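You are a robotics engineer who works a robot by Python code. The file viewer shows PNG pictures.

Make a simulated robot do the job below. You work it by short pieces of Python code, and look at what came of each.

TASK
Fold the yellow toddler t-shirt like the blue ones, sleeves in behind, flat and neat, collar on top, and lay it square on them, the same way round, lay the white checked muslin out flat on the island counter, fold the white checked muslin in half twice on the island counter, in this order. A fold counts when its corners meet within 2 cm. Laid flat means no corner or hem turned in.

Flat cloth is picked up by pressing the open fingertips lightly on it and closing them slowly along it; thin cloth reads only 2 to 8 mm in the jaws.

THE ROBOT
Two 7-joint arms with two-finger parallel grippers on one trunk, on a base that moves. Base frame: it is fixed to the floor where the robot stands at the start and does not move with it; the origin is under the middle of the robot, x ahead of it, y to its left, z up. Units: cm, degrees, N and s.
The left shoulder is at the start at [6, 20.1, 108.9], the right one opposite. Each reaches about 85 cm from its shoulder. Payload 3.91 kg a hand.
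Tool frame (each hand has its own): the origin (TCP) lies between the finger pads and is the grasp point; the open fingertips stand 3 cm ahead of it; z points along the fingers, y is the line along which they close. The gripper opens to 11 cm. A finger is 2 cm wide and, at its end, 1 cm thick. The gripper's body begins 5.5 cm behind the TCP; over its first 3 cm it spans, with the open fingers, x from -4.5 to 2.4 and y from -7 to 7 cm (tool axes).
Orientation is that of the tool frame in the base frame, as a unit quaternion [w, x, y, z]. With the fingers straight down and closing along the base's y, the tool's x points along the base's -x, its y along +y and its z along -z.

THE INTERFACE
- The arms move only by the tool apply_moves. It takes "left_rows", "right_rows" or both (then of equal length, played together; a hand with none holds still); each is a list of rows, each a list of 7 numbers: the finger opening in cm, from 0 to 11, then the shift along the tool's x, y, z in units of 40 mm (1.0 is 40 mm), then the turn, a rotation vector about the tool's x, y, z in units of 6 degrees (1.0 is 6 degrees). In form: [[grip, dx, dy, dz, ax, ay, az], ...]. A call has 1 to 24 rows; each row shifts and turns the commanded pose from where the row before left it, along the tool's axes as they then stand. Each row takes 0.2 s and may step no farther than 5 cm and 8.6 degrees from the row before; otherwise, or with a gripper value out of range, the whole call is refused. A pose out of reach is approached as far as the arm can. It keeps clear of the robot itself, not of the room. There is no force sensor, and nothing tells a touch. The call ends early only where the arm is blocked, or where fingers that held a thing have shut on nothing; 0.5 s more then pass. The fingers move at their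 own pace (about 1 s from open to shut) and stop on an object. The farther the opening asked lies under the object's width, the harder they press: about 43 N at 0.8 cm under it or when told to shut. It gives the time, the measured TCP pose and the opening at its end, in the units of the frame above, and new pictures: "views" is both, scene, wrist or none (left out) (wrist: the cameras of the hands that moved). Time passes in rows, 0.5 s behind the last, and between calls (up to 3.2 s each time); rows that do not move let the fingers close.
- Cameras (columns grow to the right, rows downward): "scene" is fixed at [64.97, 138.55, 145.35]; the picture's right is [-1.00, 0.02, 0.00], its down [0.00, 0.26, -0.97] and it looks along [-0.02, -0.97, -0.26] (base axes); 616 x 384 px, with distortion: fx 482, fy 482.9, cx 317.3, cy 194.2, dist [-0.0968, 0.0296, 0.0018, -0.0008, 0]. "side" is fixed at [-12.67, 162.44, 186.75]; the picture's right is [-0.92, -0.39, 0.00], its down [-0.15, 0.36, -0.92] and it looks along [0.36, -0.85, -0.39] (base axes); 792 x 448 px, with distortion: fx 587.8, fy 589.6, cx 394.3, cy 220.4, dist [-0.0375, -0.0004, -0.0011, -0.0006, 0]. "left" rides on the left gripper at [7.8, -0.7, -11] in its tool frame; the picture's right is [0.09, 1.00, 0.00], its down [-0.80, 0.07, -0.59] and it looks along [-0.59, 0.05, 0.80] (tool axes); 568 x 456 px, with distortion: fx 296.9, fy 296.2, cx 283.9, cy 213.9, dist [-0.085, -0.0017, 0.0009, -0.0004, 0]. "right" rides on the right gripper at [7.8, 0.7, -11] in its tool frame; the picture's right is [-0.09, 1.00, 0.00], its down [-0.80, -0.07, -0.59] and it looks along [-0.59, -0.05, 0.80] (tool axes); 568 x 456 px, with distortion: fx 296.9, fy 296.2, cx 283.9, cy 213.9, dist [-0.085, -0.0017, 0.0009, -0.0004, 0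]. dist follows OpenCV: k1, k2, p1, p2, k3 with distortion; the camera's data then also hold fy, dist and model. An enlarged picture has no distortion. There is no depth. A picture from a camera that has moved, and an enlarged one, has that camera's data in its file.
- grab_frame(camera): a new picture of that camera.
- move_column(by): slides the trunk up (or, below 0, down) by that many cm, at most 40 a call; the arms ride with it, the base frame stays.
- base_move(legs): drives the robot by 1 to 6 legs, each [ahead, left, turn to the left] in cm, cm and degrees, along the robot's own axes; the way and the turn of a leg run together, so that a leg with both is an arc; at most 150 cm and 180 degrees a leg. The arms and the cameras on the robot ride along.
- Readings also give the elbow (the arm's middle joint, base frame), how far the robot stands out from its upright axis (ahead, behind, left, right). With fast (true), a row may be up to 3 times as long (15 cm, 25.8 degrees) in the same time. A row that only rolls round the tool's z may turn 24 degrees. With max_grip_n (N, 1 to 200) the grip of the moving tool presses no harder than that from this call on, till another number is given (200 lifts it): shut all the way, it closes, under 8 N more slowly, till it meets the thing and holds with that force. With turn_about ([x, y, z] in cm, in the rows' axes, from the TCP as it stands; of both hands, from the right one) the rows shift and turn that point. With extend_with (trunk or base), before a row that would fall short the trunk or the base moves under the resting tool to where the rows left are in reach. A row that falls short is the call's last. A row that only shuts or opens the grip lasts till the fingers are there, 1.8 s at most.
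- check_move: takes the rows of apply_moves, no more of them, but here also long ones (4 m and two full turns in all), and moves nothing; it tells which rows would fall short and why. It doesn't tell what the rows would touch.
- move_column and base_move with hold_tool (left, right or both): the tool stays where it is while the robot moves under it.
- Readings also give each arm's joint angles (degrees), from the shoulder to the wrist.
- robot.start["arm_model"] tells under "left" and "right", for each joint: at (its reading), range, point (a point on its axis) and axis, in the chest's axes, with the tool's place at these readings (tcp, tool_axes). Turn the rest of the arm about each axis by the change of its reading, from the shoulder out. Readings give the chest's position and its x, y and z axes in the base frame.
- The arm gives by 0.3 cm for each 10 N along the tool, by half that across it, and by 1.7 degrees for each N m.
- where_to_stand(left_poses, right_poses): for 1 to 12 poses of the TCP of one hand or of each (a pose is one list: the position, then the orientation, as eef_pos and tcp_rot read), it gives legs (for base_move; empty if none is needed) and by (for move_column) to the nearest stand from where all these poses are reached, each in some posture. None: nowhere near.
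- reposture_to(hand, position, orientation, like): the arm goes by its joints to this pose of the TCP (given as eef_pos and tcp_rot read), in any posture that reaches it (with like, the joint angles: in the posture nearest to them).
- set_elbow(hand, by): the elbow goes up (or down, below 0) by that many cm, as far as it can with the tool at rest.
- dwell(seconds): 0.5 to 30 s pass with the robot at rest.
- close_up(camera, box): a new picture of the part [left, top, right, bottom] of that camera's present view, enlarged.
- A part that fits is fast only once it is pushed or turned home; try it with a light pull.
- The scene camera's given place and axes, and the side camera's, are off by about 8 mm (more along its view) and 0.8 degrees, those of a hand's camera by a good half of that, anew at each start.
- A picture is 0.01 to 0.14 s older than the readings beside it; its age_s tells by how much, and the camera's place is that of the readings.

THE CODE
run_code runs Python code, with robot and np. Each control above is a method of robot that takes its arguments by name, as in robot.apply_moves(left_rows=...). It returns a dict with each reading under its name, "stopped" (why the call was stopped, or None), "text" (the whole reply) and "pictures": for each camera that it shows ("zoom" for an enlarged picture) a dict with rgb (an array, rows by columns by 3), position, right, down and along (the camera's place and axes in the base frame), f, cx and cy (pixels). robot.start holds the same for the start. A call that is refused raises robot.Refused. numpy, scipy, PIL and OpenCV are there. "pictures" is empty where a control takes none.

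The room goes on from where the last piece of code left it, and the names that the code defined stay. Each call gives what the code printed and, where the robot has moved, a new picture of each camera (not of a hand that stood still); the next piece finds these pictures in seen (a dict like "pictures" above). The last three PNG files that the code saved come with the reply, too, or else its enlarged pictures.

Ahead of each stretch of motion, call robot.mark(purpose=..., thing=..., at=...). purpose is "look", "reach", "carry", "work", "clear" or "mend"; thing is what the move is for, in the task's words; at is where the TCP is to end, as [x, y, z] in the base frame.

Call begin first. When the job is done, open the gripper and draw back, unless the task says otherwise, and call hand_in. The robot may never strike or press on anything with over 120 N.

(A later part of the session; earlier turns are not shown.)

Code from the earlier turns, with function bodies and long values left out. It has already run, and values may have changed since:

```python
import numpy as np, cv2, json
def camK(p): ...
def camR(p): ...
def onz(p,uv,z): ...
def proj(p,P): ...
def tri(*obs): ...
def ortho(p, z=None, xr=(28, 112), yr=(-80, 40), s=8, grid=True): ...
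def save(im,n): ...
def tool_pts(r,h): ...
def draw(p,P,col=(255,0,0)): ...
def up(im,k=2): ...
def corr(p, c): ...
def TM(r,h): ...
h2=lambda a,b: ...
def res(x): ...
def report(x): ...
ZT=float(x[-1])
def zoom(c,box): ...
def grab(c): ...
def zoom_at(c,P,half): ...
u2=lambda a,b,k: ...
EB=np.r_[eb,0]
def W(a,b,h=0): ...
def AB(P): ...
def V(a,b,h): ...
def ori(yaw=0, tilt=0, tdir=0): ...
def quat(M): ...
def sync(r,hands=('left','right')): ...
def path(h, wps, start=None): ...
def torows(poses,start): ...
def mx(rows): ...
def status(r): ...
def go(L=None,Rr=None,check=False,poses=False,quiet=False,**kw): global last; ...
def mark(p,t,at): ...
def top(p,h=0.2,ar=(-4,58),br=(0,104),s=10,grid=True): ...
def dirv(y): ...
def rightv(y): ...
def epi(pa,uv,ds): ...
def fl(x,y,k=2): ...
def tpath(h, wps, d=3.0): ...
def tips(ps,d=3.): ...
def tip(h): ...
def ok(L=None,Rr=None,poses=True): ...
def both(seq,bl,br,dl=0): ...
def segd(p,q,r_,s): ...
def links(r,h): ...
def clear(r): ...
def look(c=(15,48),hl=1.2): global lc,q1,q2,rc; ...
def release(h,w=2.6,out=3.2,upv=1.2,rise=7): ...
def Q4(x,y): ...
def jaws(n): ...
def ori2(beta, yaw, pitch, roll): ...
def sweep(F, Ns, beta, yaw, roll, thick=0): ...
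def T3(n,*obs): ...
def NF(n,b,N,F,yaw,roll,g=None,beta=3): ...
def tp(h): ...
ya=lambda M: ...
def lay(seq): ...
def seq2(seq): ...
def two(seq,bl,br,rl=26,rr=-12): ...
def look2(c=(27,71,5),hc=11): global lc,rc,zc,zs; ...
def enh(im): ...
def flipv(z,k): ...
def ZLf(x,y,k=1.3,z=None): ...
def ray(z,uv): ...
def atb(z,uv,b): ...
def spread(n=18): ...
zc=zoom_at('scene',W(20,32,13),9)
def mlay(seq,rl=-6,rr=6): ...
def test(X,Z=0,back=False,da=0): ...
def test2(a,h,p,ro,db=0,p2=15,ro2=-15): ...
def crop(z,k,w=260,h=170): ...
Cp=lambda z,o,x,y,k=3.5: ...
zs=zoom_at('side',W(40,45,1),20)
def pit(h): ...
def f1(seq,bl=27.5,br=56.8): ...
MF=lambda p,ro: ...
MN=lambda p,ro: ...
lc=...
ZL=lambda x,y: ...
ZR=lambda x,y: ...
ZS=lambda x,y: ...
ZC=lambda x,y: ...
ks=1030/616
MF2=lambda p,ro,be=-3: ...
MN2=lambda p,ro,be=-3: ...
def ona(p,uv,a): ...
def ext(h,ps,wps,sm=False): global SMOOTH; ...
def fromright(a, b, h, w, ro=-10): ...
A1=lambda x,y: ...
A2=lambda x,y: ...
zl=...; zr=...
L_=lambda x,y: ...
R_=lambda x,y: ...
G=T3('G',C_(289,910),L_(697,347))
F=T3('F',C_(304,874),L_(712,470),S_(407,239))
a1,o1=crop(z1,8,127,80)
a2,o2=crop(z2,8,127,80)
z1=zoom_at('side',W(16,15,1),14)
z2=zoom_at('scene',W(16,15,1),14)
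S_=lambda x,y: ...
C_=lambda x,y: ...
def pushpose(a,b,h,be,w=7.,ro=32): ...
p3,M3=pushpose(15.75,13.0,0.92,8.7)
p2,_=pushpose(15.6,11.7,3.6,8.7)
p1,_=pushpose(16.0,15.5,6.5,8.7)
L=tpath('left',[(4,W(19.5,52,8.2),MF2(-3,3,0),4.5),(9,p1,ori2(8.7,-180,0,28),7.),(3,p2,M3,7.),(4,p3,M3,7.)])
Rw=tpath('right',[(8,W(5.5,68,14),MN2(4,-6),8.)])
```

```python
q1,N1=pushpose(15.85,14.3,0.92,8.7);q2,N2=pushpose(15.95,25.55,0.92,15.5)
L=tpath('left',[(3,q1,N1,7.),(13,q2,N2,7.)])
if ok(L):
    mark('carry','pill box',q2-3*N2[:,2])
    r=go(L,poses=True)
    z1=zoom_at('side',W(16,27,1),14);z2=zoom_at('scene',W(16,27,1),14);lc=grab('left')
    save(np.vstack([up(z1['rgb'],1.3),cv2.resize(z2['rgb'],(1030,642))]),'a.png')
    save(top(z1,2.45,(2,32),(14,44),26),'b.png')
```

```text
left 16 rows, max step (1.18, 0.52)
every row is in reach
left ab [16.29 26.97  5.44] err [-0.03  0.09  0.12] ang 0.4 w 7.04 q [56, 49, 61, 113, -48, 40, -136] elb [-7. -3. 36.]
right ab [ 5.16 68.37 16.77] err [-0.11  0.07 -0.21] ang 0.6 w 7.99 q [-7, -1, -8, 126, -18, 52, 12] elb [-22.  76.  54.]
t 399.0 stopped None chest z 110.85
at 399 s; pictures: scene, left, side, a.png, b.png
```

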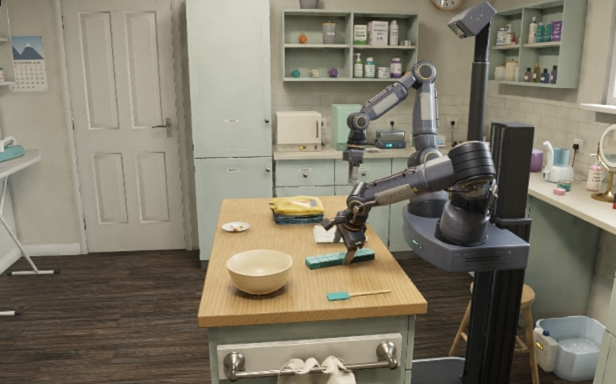

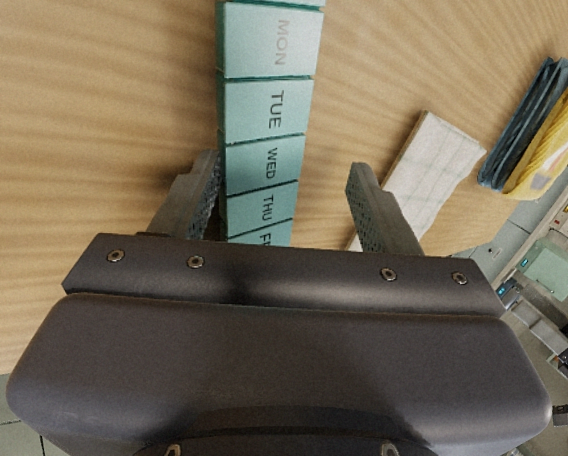

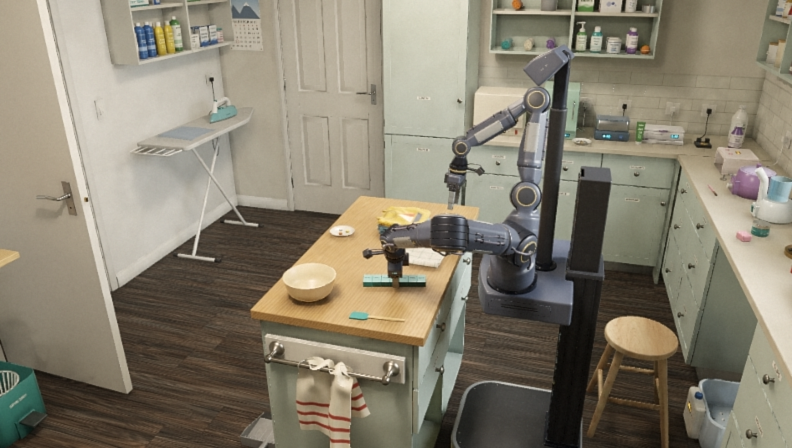

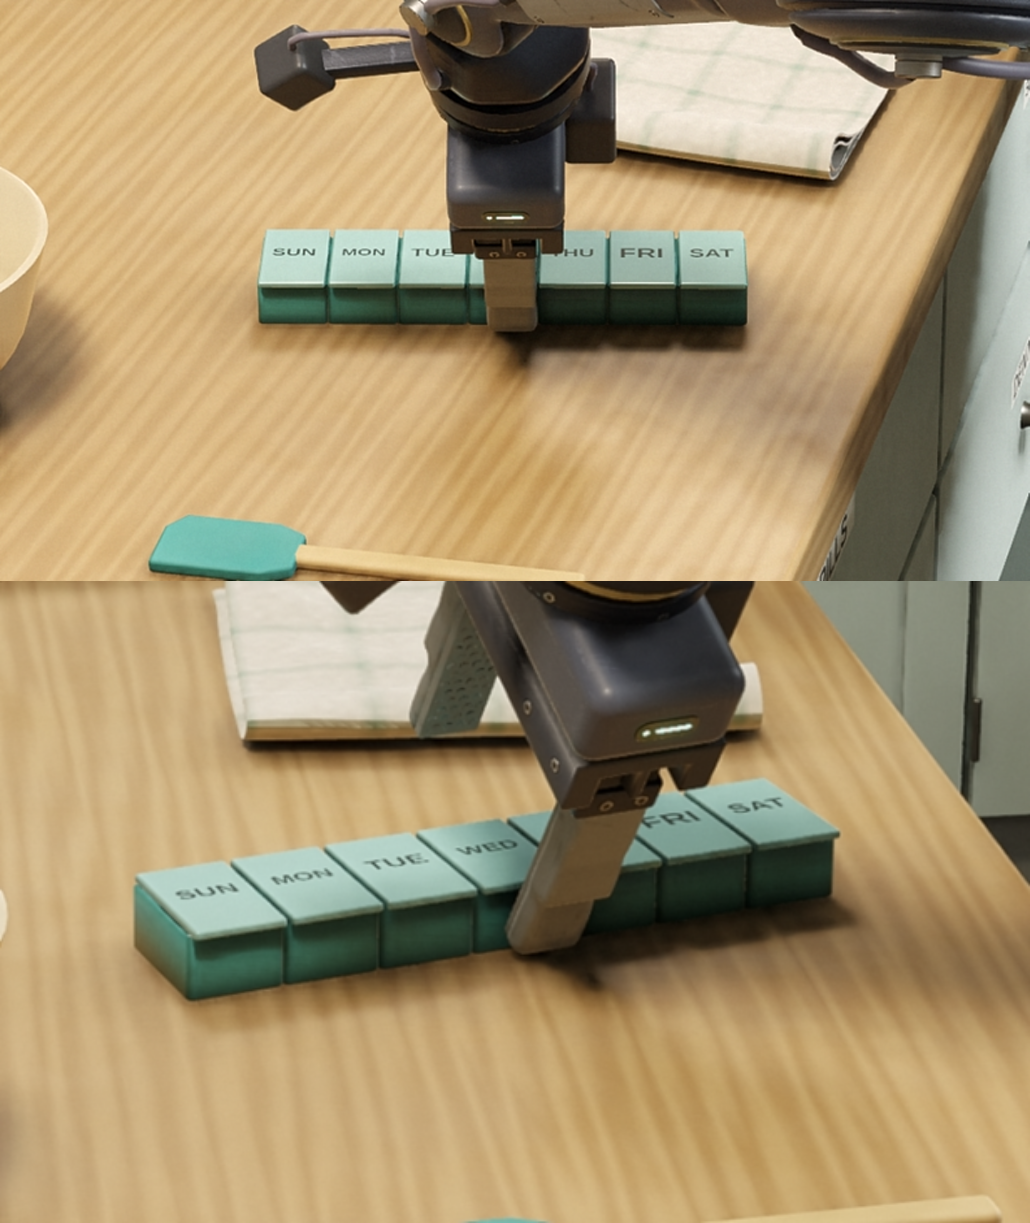

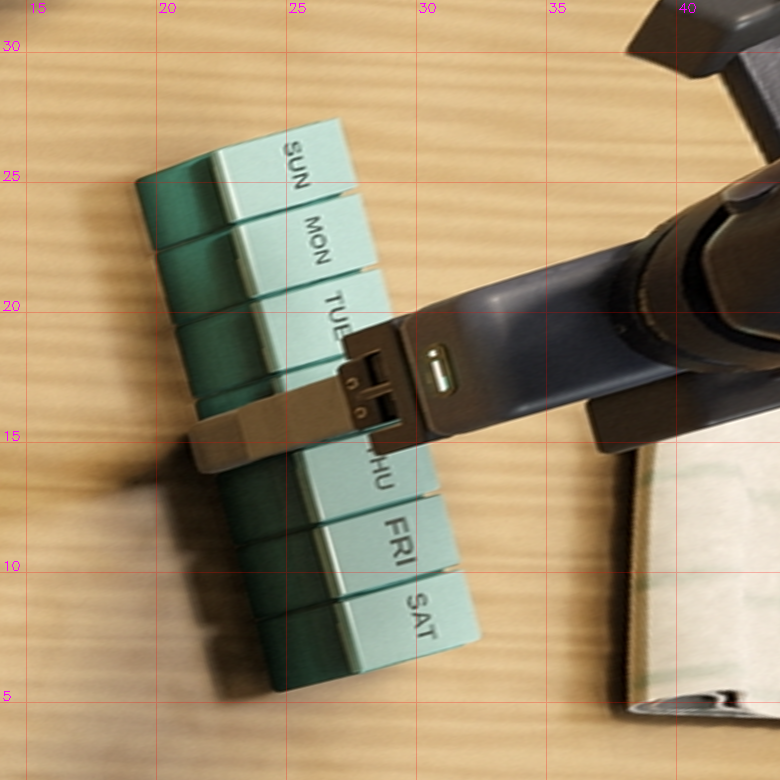

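```python
q3,_=pushpose(15.6,24.0,1.3,15.5);q4,_=pushpose(14.8,22.0,5.5,15.5)
L=tpath('left',[(2,q3,None,7.),(3,q4,None,7.5),(7,W(9,22,17),ori2(15,-180,0,12),8.)])
if ok(L):
    mark('clear','pill box',W(8.8,21.4,20))
    r=go(L,poses=True)
    z1=zoom_at('side',W(20,50,2),30);z2=zoom_at('scene',W(20,50,2),26)
    save(np.vstack([up(z1['rgb'],1.3),cv2.resize(z2['rgb'],(1030,642))]),'a.png')
    z3=zoom_at('side',W(26,71,5),12);z4=zoom_at('scene',W(26,71,5),12)
    save(np.vstack([up(z3['rgb'],1.3),cv2.resize(z4['rgb'],(1030,642))]),'b.png')
    s0=robot.start['pictures'];sc=grab('scene');sd=grab('side')
    save(np.vstack([np.hstack([up(s0['side']['rgb'][170:400,230:500].copy(),2),up(sd['rgb'][170:400,230:500].copy(),2)]),np.hstack([cv2.resize(s0['scene']['rgb'][170:384,180:440],(540,444)),cv2.resize(sc['rgb'][170:384,180:440],(540,444))])]),'c.png')
```

```text
left 12 rows, max step (2.29, 2.86)
every row is in reach
left ab [ 8.85 21.42 20.  ] err [0.01 0.03 0.07] ang 0.2 w 7.85 q [76, 19, 89, 115, -31, 67, -140] elb [-19.   3.  48.]
right ab [ 5.15 68.36 16.77] err [-0.13  0.06 -0.21] ang 0.6 w 7.99 q [-7, -1, -8, 126, -18, 52, 12] elb [-22.  76.  54.]
t 401.9 stopped None chest z 110.83
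at 402 s; pictures: scene, left, side, a.png, b.png, c.png
```

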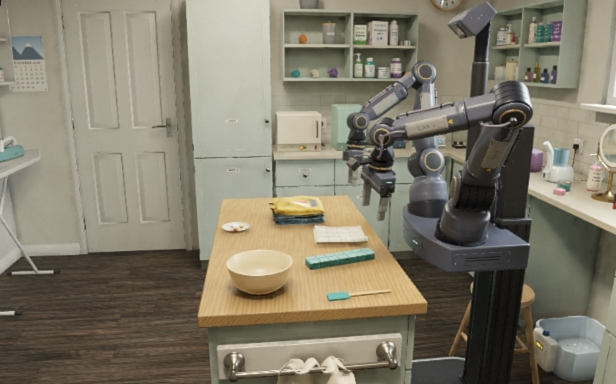

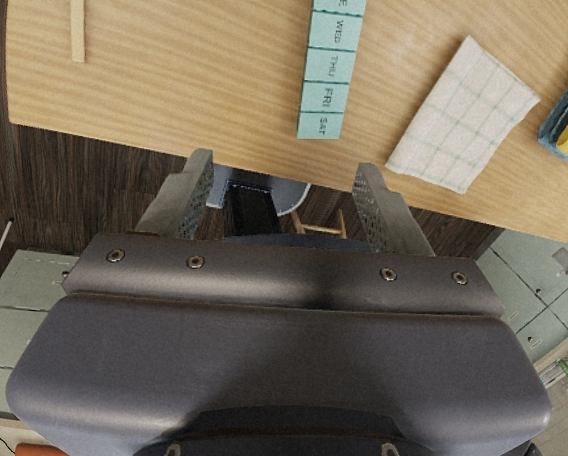

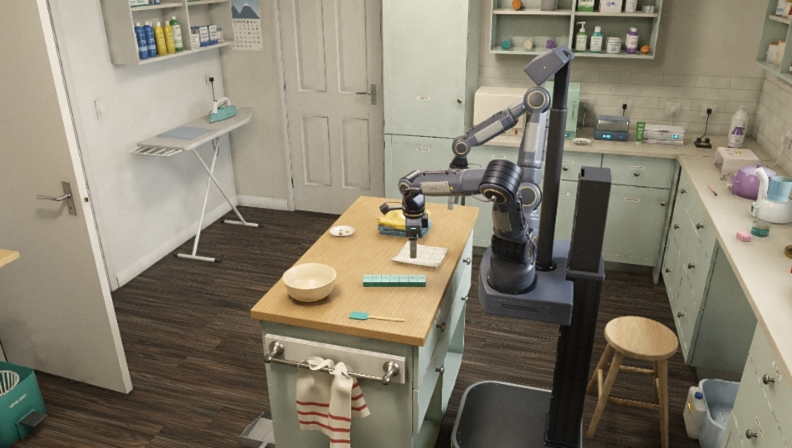

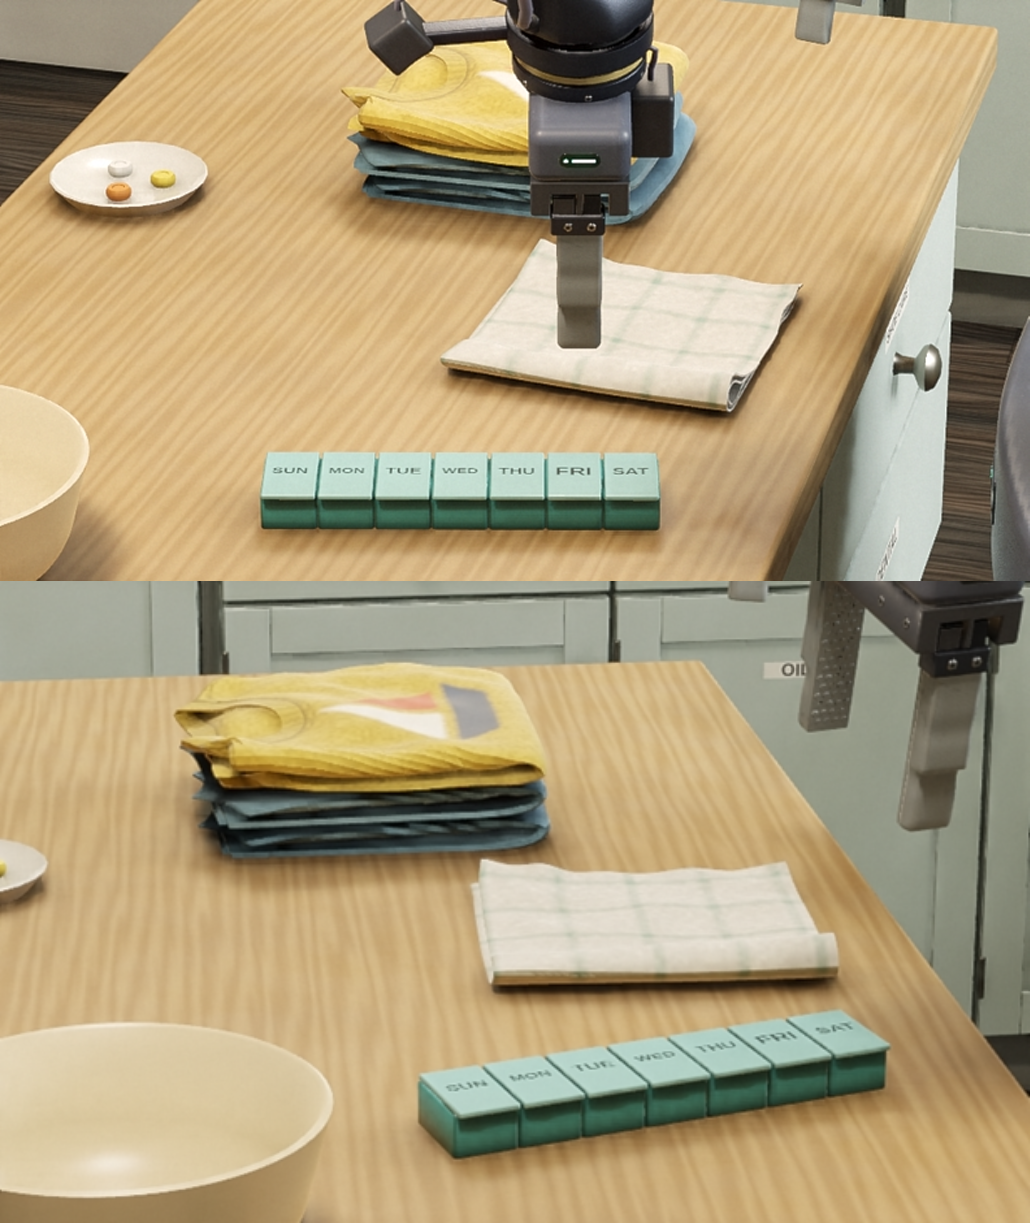

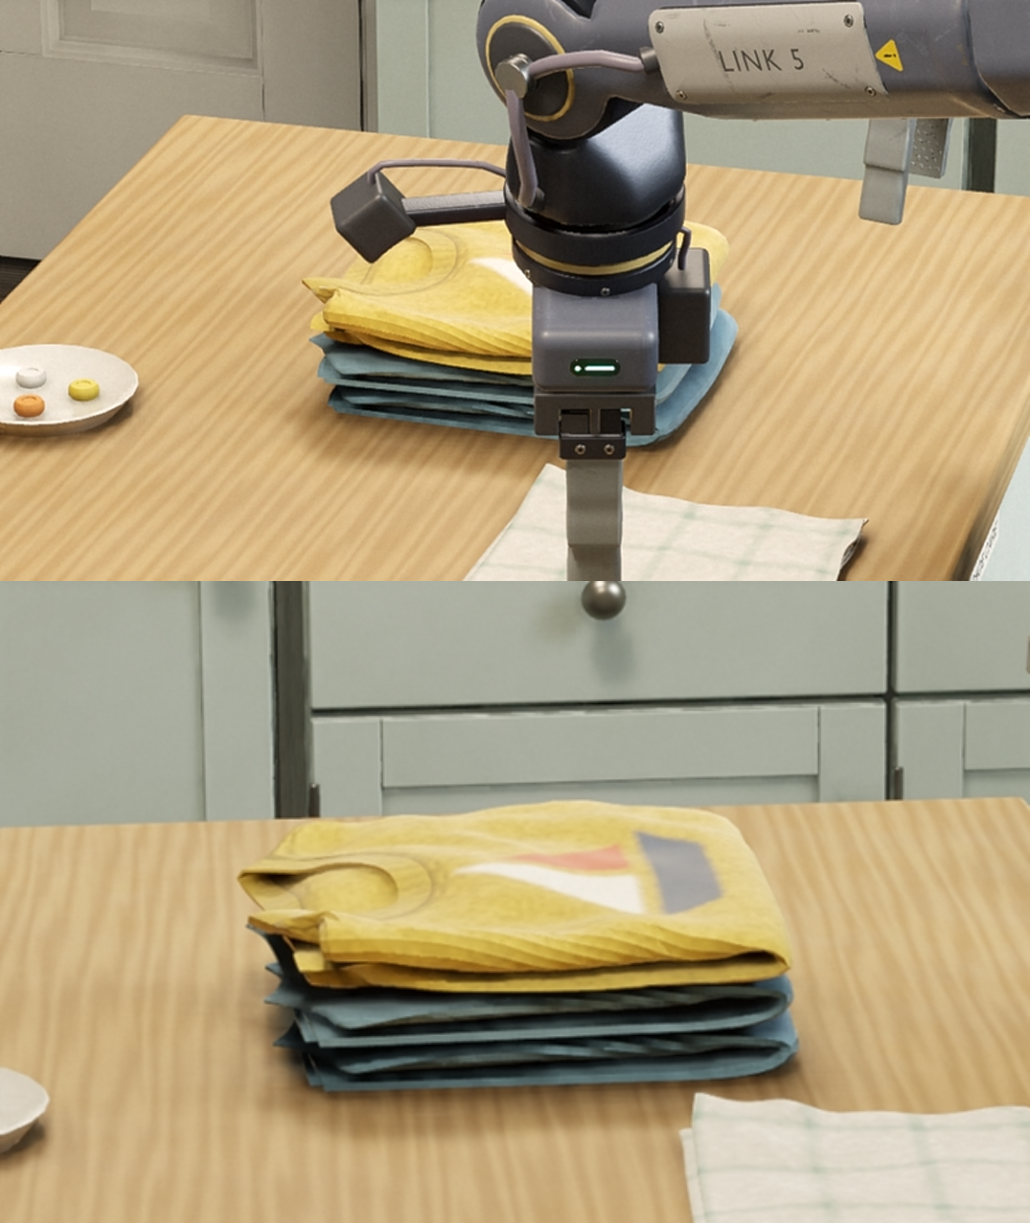

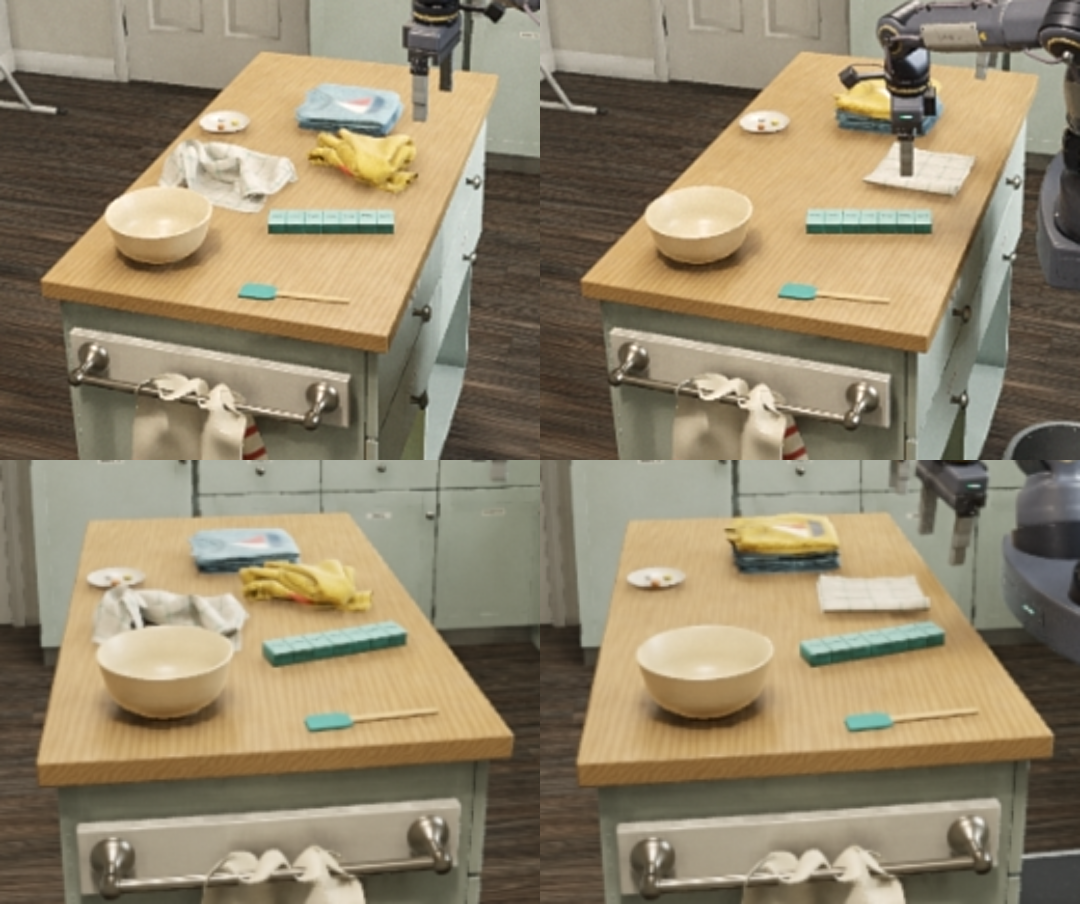

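```python
zr=zoom('right',[360,40,568,206]);save(up(zr['rgb'],1.8),'a.png')
z5=zoom_at('right',W(5,57.2,1),2);save(up(z5['rgb'],1.6),'b.png')
for n,P in dict(S=(4.7,56.76,1.35),R=(4.6,57.87,1.0),P=(5.2,57.26,.2),Q=(4.7,56.75,.95)).items():print(n,((proj(z5,W(*P))[0]+.5)*1.6).round())
```

```text
S [500. 351.]
R [377. 350.]
P [400. 382.]
Q [485. 340.]
at 402 s; pictures: a.png, b.png
```

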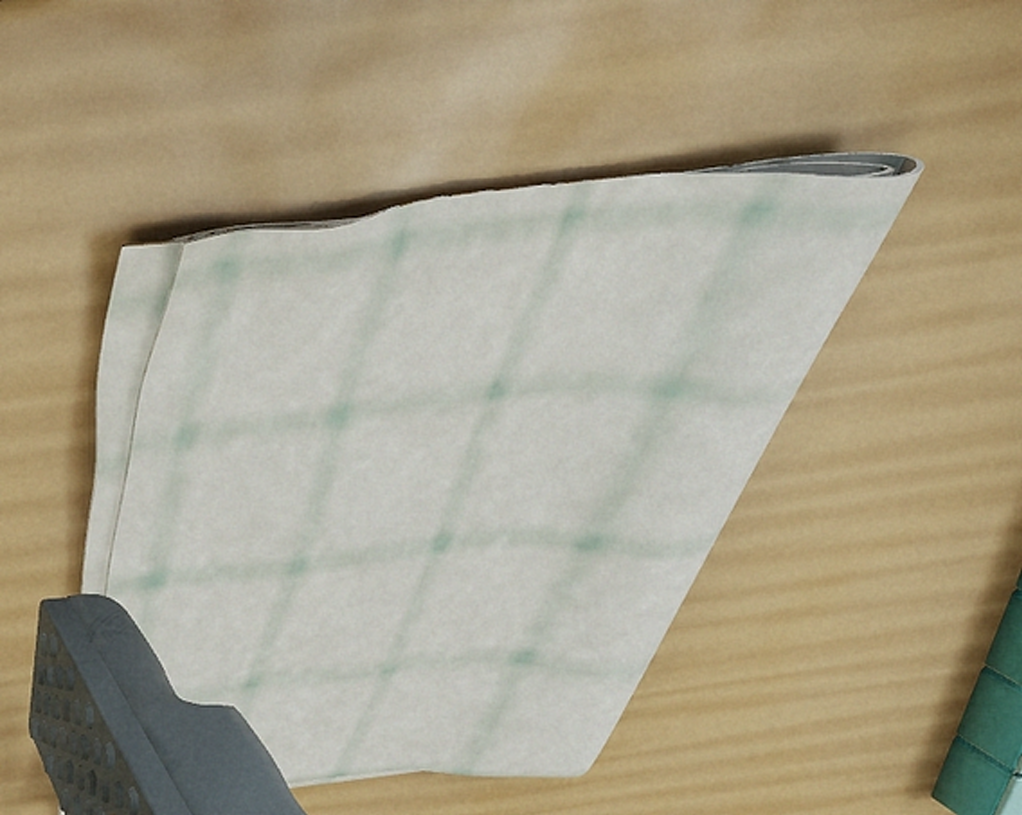

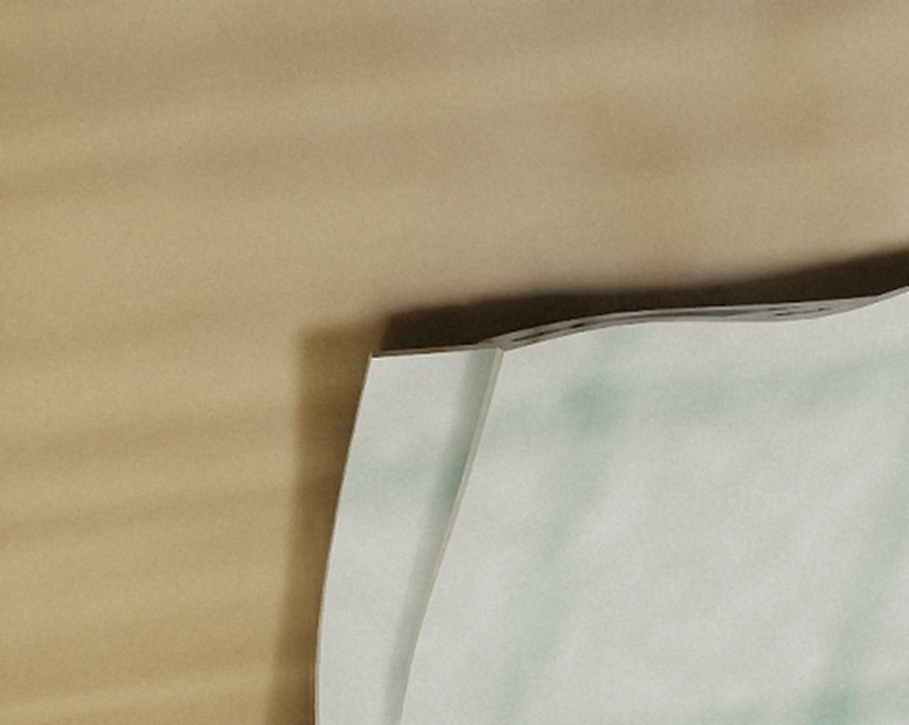

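Request:
hand_in()

```text
Handed in.
```

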